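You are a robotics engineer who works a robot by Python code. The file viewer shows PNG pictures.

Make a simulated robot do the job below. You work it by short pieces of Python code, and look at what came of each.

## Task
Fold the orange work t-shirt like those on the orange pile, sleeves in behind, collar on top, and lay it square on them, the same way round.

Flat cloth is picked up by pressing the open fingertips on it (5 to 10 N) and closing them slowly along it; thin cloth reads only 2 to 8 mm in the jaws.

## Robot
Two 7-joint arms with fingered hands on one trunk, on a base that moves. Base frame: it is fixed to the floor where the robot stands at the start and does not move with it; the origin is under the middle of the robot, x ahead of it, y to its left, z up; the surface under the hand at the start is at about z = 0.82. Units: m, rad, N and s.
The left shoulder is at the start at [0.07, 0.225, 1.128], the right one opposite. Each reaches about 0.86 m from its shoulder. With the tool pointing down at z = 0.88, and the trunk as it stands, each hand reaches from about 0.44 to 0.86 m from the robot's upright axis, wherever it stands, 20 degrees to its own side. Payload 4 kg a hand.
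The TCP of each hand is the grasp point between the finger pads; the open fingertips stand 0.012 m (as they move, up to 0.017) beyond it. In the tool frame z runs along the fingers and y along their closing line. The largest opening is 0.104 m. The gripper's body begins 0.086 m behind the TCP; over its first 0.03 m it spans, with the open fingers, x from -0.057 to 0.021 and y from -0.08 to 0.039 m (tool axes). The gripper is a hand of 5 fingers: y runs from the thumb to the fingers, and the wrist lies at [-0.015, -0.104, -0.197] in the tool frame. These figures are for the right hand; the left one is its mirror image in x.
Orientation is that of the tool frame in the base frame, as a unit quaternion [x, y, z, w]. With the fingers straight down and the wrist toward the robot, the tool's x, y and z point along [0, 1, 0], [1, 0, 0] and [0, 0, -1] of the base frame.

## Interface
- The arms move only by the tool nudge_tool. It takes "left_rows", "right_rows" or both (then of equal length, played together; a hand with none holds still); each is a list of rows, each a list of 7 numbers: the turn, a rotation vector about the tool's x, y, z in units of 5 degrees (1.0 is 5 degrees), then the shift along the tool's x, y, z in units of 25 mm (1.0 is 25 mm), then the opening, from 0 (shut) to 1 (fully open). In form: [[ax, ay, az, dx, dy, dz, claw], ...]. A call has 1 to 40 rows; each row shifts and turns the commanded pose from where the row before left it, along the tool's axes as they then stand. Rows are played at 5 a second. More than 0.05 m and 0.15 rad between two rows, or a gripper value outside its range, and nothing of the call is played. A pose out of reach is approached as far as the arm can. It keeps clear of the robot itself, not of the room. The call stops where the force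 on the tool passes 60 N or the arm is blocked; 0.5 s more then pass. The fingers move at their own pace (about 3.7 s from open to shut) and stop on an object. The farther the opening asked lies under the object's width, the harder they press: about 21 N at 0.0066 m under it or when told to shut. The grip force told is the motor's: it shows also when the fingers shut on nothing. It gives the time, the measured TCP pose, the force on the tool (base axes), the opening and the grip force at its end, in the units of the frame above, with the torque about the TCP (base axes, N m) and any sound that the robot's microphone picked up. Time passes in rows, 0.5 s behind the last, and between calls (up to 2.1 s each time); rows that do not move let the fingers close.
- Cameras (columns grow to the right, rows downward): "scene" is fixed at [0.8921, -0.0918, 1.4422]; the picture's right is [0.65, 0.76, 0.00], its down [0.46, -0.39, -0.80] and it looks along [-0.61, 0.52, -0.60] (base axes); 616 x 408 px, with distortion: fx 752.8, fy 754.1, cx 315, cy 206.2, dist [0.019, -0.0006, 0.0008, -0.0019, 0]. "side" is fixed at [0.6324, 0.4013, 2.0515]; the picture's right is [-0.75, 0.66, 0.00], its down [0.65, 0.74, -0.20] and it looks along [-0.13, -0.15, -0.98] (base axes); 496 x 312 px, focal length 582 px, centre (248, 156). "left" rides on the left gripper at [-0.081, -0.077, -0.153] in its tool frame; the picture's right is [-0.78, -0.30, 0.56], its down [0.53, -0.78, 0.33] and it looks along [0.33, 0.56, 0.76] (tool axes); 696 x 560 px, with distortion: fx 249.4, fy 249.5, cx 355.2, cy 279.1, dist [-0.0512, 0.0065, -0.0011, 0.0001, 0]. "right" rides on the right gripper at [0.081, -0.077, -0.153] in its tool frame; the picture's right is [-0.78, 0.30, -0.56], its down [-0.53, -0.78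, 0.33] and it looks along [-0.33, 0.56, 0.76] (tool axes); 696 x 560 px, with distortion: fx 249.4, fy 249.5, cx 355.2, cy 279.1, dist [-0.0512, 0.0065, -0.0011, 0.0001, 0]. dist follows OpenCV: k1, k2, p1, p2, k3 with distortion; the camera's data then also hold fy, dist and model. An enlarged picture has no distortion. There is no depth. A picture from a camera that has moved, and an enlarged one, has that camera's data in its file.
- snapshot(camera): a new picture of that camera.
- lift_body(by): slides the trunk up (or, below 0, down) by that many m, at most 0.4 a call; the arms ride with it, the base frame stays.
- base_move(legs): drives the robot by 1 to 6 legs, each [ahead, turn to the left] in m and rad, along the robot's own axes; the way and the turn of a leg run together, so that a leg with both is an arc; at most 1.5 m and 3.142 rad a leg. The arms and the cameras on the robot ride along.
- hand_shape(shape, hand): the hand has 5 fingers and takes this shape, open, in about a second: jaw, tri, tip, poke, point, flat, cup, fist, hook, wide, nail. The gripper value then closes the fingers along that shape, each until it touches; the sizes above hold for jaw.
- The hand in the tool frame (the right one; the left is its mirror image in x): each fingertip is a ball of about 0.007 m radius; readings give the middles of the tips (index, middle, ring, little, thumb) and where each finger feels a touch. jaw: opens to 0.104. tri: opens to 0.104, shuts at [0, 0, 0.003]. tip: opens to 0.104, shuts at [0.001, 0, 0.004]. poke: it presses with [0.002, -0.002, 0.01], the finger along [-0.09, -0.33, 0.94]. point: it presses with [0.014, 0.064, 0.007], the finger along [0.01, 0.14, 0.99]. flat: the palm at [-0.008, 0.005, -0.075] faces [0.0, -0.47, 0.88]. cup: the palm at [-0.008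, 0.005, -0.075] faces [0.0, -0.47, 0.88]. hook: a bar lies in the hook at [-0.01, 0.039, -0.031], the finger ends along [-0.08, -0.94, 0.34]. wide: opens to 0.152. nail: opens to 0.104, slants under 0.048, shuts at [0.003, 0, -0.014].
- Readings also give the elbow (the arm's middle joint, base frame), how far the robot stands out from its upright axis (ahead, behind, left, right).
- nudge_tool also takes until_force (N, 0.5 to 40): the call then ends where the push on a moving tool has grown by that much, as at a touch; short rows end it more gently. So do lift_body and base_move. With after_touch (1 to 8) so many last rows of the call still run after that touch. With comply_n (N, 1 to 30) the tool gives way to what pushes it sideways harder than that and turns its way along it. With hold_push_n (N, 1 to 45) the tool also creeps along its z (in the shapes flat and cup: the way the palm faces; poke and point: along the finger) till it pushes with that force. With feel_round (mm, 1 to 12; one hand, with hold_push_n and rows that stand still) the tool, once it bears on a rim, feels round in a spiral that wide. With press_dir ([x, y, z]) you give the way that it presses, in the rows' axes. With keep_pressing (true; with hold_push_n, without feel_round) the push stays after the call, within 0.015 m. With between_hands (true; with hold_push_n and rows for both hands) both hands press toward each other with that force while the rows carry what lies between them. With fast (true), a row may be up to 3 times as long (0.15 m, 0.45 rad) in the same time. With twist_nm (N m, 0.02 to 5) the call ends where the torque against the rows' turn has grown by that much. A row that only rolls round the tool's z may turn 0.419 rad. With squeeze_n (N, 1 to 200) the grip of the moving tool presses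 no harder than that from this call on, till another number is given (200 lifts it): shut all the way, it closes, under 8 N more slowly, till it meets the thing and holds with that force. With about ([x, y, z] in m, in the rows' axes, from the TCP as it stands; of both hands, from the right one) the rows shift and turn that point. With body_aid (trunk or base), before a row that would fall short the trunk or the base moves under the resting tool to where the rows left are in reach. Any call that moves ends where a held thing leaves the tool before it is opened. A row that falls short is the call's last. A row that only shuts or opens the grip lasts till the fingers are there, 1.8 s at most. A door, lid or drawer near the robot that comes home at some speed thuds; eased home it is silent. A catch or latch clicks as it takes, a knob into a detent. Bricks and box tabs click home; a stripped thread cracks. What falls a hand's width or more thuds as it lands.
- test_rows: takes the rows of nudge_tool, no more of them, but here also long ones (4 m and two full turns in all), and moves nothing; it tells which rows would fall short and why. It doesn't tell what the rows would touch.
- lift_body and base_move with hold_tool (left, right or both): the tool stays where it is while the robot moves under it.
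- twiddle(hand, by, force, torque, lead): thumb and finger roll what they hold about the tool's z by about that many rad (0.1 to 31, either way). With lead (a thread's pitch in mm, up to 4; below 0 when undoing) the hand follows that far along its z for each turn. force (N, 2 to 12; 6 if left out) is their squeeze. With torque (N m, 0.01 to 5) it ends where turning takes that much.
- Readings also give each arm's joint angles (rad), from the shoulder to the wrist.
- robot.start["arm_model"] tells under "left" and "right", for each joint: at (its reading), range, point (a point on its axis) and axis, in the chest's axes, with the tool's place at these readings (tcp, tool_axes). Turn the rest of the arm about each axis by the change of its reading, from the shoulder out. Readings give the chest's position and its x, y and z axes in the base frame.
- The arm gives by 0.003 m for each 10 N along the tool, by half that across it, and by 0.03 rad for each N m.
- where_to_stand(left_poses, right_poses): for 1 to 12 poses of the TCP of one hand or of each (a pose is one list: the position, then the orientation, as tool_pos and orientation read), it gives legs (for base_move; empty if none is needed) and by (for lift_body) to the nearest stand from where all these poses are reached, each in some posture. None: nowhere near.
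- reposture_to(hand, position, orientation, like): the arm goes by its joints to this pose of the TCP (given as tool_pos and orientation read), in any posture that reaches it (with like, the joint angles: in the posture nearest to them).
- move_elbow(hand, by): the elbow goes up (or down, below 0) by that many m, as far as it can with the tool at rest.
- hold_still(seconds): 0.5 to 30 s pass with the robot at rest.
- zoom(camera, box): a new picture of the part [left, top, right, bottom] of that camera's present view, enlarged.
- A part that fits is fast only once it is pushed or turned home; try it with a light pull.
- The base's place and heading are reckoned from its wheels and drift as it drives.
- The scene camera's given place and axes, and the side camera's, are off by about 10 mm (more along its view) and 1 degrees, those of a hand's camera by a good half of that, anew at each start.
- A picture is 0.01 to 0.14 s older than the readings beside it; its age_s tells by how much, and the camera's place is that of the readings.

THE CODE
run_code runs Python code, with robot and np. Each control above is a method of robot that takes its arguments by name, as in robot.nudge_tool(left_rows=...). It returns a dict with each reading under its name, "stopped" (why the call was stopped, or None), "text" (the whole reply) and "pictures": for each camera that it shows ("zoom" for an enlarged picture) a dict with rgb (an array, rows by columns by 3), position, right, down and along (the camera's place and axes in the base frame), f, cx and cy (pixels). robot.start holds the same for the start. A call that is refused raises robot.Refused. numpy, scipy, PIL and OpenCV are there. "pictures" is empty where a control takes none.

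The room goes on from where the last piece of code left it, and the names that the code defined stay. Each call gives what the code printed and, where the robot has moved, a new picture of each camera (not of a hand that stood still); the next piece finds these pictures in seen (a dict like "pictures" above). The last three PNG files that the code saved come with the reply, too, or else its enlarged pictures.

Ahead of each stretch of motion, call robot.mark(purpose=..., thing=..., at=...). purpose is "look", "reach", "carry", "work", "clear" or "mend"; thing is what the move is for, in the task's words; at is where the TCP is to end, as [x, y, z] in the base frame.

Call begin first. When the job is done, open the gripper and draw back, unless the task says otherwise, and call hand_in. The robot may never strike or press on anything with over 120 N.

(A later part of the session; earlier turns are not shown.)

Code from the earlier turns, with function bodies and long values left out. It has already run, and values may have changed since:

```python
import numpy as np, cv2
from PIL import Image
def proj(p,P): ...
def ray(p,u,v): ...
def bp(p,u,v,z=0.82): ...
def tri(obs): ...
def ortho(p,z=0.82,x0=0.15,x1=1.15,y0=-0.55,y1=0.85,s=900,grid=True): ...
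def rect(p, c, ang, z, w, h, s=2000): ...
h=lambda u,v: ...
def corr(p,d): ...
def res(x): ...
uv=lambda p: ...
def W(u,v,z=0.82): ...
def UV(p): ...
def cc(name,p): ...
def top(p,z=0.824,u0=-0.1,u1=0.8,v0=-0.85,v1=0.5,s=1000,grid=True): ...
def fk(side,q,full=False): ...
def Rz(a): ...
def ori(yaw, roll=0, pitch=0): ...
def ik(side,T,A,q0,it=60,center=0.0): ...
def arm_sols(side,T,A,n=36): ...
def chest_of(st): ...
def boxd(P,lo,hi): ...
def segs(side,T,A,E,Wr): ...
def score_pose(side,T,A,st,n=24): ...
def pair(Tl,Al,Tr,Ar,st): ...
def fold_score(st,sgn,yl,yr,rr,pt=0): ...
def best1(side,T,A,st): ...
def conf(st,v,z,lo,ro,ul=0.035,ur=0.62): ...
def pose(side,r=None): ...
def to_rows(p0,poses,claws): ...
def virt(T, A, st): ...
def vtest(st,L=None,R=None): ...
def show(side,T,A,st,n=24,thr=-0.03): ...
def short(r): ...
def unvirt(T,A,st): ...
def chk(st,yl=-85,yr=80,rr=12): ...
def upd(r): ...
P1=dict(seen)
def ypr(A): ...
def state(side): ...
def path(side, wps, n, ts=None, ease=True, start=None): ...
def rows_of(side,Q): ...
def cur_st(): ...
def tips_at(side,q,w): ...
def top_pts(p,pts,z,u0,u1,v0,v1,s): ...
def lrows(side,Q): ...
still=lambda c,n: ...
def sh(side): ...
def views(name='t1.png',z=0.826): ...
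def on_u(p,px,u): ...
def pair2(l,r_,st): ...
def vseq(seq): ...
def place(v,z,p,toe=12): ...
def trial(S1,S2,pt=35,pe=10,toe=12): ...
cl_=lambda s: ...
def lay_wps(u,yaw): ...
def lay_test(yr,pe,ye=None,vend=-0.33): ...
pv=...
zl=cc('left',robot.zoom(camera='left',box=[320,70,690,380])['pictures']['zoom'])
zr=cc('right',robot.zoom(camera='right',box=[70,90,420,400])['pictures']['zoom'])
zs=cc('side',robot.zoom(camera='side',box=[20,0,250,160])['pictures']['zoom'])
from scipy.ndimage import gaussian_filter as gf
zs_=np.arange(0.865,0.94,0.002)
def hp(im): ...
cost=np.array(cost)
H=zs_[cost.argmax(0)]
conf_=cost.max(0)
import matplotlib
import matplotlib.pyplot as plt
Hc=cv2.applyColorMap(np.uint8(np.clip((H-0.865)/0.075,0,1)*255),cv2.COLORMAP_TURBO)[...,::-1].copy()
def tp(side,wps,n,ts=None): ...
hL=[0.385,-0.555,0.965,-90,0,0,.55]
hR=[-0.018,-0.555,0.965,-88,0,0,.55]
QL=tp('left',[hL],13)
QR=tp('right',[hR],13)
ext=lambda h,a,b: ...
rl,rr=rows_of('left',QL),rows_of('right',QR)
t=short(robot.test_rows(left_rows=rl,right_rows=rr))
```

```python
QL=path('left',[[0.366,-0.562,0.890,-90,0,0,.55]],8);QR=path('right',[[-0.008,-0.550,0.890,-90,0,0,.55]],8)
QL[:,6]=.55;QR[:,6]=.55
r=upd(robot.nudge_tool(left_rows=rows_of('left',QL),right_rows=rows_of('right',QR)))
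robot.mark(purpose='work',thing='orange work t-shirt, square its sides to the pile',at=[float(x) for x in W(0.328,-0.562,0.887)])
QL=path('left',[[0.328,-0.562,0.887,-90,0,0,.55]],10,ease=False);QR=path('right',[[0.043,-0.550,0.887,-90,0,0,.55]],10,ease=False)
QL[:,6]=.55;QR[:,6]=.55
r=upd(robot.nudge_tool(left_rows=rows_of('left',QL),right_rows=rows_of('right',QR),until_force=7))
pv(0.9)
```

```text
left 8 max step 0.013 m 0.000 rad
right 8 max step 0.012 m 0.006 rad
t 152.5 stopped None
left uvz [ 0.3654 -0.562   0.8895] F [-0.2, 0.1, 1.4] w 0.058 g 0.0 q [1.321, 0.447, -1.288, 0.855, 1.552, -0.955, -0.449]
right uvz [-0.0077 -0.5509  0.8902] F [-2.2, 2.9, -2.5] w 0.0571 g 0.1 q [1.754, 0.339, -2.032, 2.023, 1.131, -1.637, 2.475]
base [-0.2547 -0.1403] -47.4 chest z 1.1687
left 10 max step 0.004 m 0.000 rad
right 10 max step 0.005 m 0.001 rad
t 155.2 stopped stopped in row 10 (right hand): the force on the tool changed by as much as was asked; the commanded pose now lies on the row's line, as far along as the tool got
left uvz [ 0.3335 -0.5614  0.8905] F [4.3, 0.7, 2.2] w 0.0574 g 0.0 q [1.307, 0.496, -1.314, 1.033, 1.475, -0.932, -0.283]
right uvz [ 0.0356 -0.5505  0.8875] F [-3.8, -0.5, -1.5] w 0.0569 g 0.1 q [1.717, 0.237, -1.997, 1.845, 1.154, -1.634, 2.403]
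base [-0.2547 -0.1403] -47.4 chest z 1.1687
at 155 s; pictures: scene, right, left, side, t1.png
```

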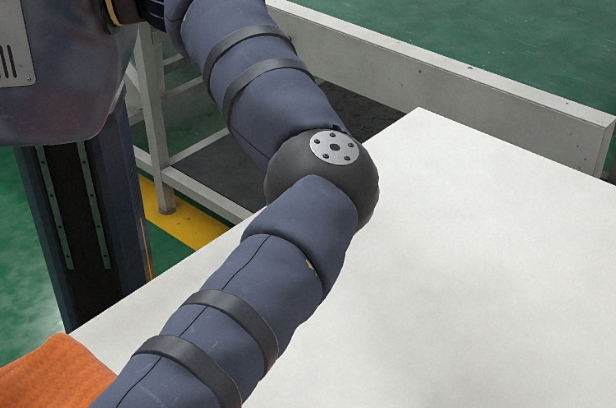

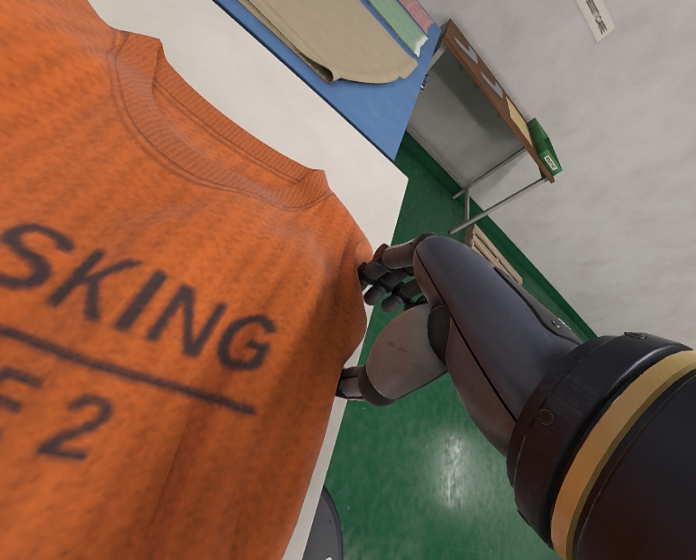

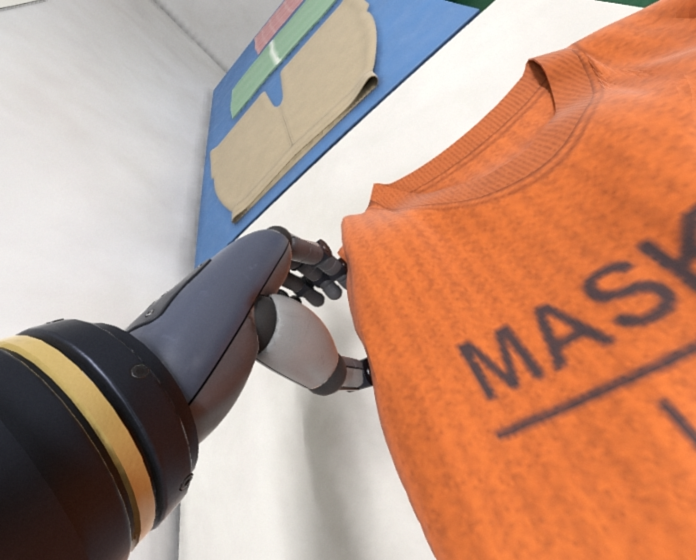

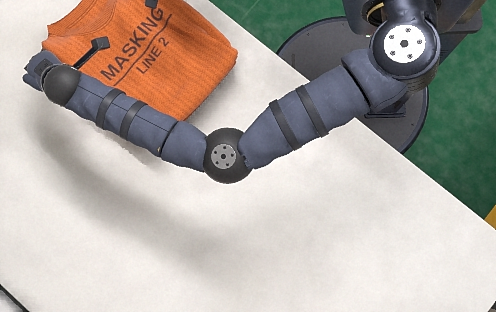

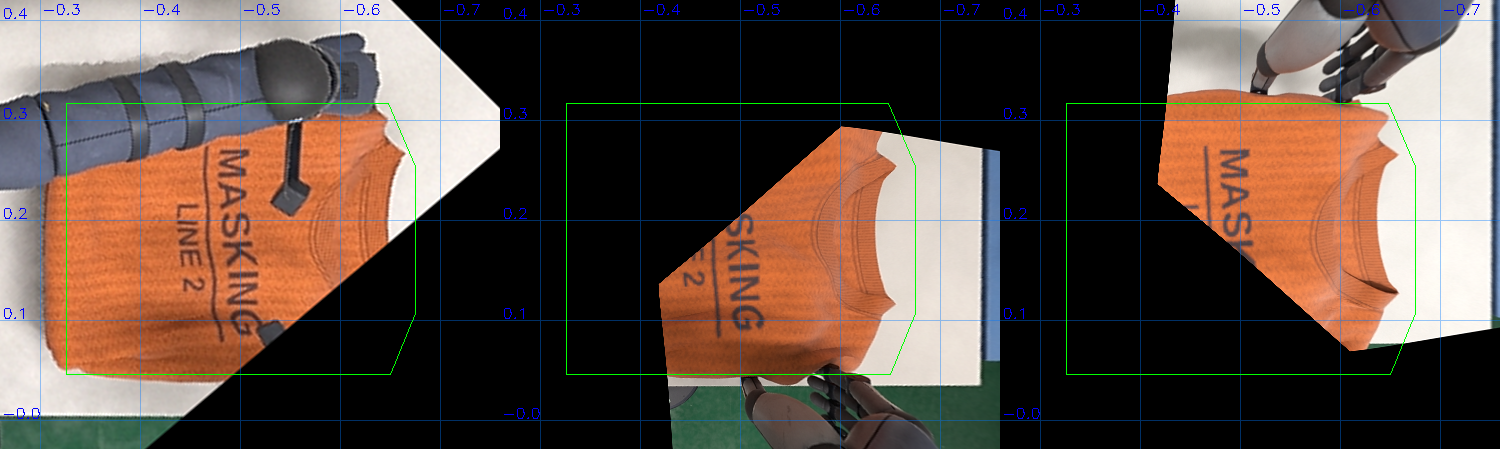

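```python
robot.mark(purpose='clear',thing='orange work t-shirt on the pile',at=[float(x) for x in W(0.39,-0.36,1.08)])
QL=path('left',[[0.368,-0.560,0.897,-90,0,0,.58],[0.385,-0.52,0.985,-88,0,0,.8],[0.39,-0.34,1.09,-80,0,0,1]],20,ts=[.22,.52,1])
QR=path('right',[[-0.003,-0.550,0.894,-90,0,0,.58],[-0.022,-0.535,0.985,-85,0,0,.8],[-0.03,-0.46,1.09,-68,0,0,1]],20,ts=[.22,.52,1])
rl,rr=rows_of('left',QL),rows_of('right',QR)
t=short(robot.test_rows(left_rows=rl,right_rows=rr));print(t)
if 'every row' in t:
    r=upd(robot.nudge_tool(left_rows=rl,right_rows=rr))
    pv(0.9)
    z=robot.zoom(camera='side',box=[10,0,250,160]);Image.fromarray(z['pictures']['zoom']['rgb']).resize((992,624),Image.LANCZOS).save('t3.png')
```

```text
left 20 max step 0.026 m 0.017 rad
right 20 max step 0.025 m 0.036 rad
every row is in reach
t 159.8 stopped None
left uvz [ 0.3911 -0.3411  1.0875] F [0.3, -0.1, 0.2] w 0.0979 g 0.0 q [1.525, 1.105, -1.147, 1.548, 1.627, -1.316, -0.136]
right uvz [-0.0298 -0.4606  1.0899] F [-1.2, 0.8, -0.9] w 0.097 g 0.0 q [2.124, 0.394, -1.614, 2.253, 1.534, -1.749, 2.143]
base [-0.2547 -0.1403] -47.4 chest z 1.169
at 160 s; pictures: scene, right, left, side, t1.png, t3.png
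```

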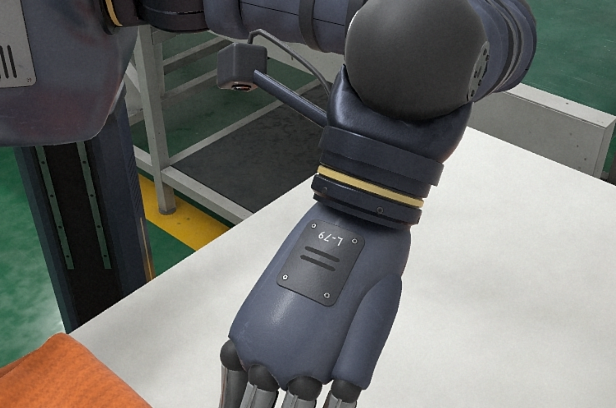

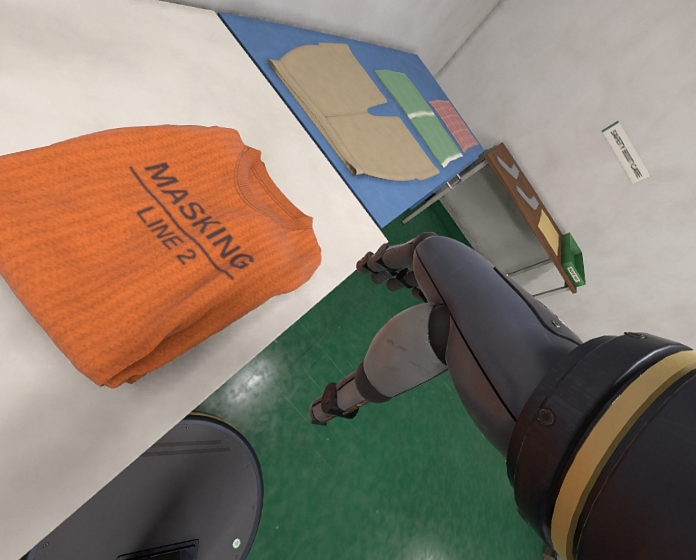

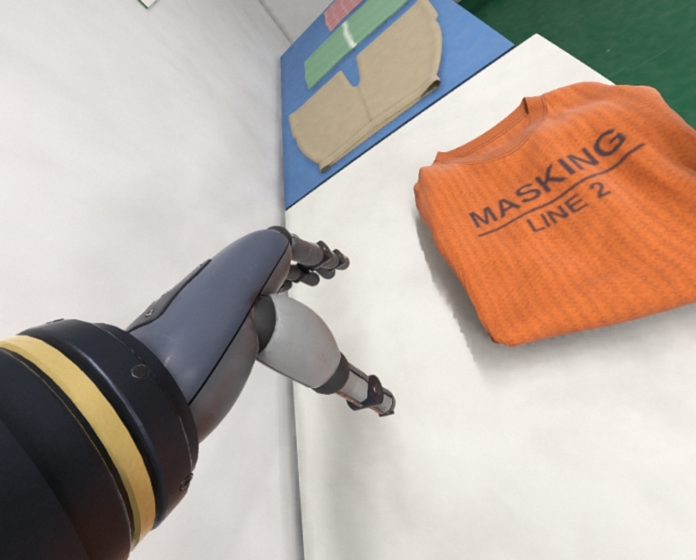

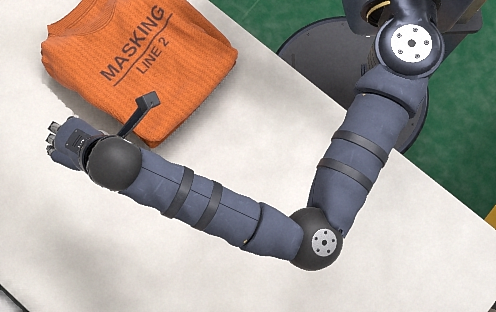

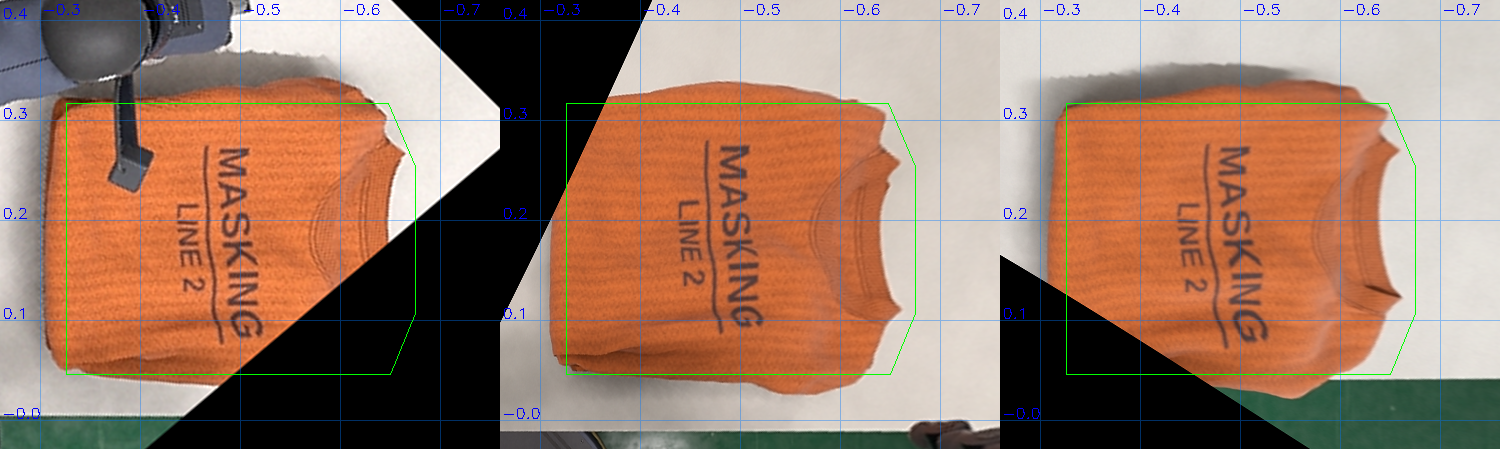

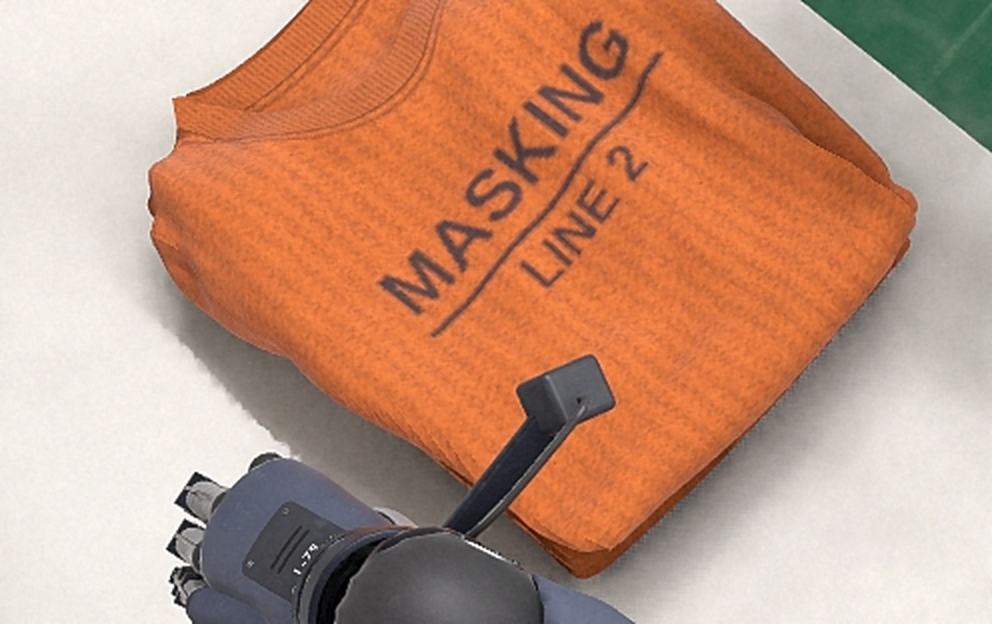

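```python
zr=cc('right',robot.zoom(camera='right',box=[60,170,340,410])['pictures']['zoom']);Image.fromarray(zr['rgb']).resize((1044,843),Image.LANCZOS).save('t2.png')
zl=cc('left',robot.zoom(camera='left',box=[390,110,570,360])['pictures']['zoom']);Image.fromarray(zl['rgb']).save('t3.png')
zs=cc('side',robot.zoom(camera='side',box=[20,0,250,160])['pictures']['zoom'])
Image.fromarray(np.hstack([top(cc('side',P1['side']),0.85,-0.03,0.42,-0.76,-0.26,1400),top(zs,0.85,-0.03,0.42,-0.76,-0.26,1400)])).save('t1.png')
```

```text
at 163 s; pictures: t2.png, t3.png, t1.png
```

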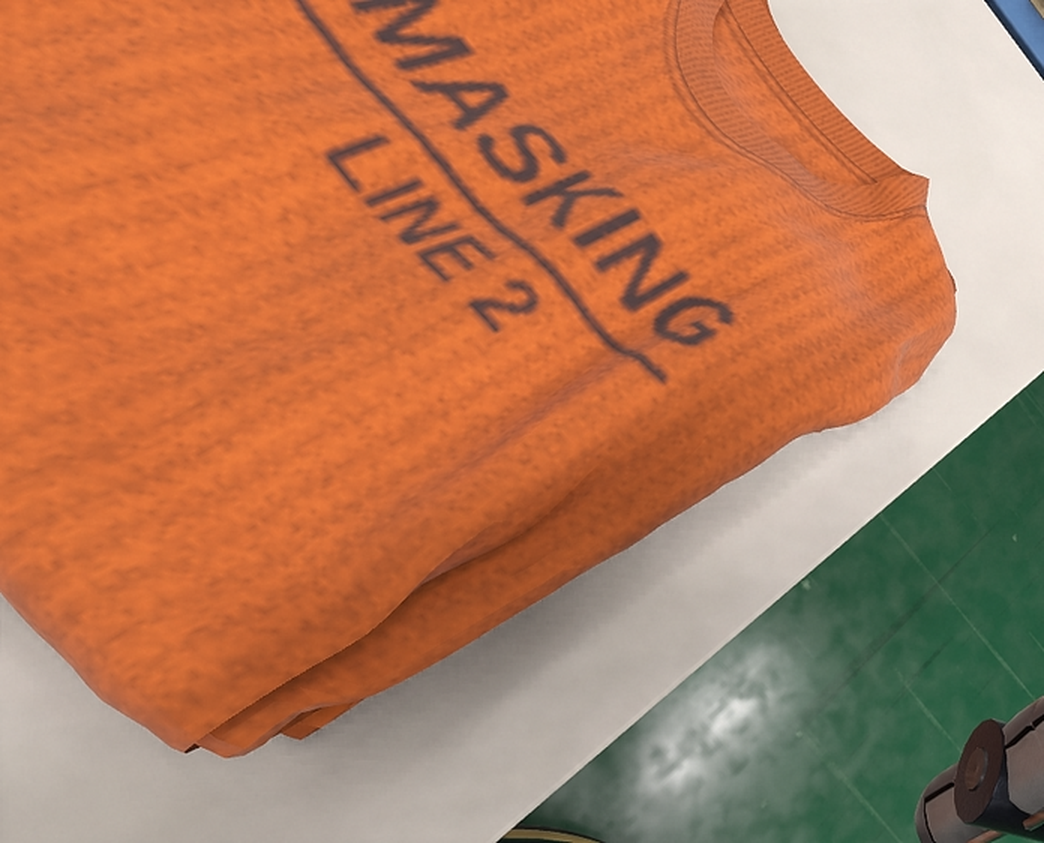

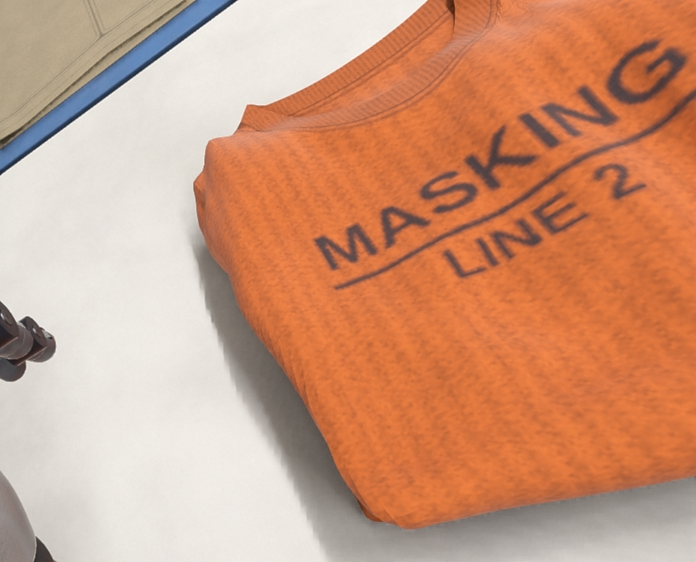

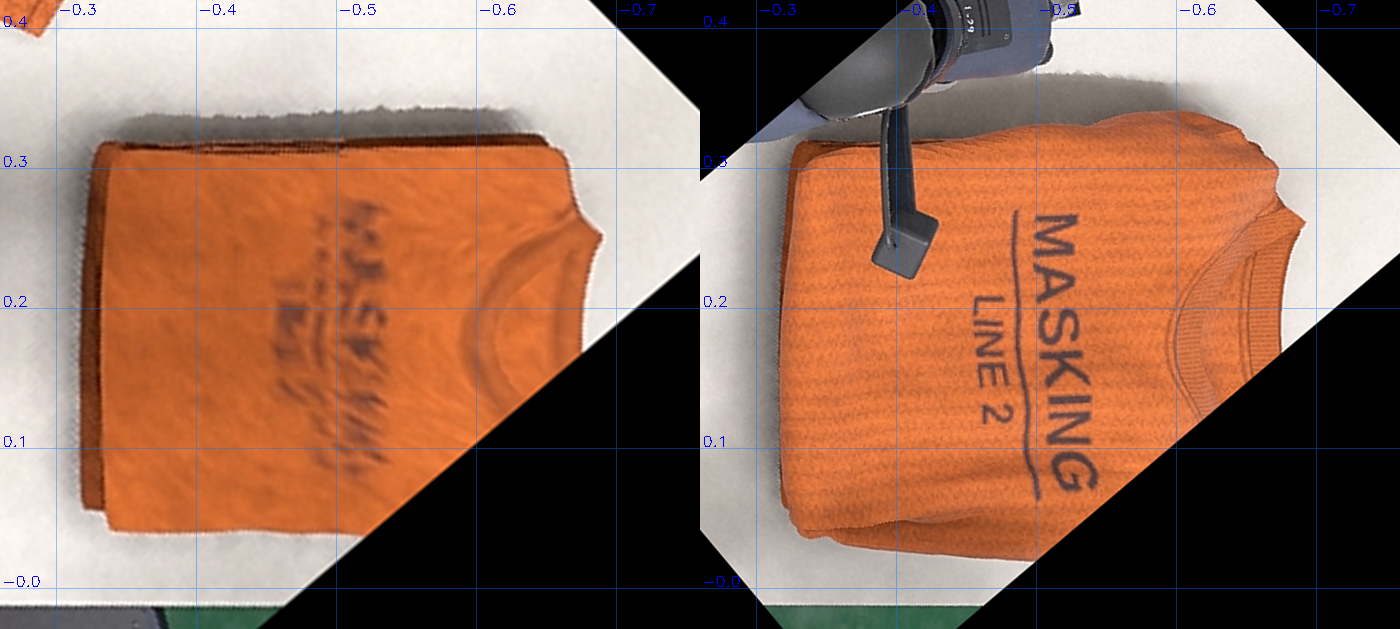

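Request:
hand_in()

```text
Handed in.
```

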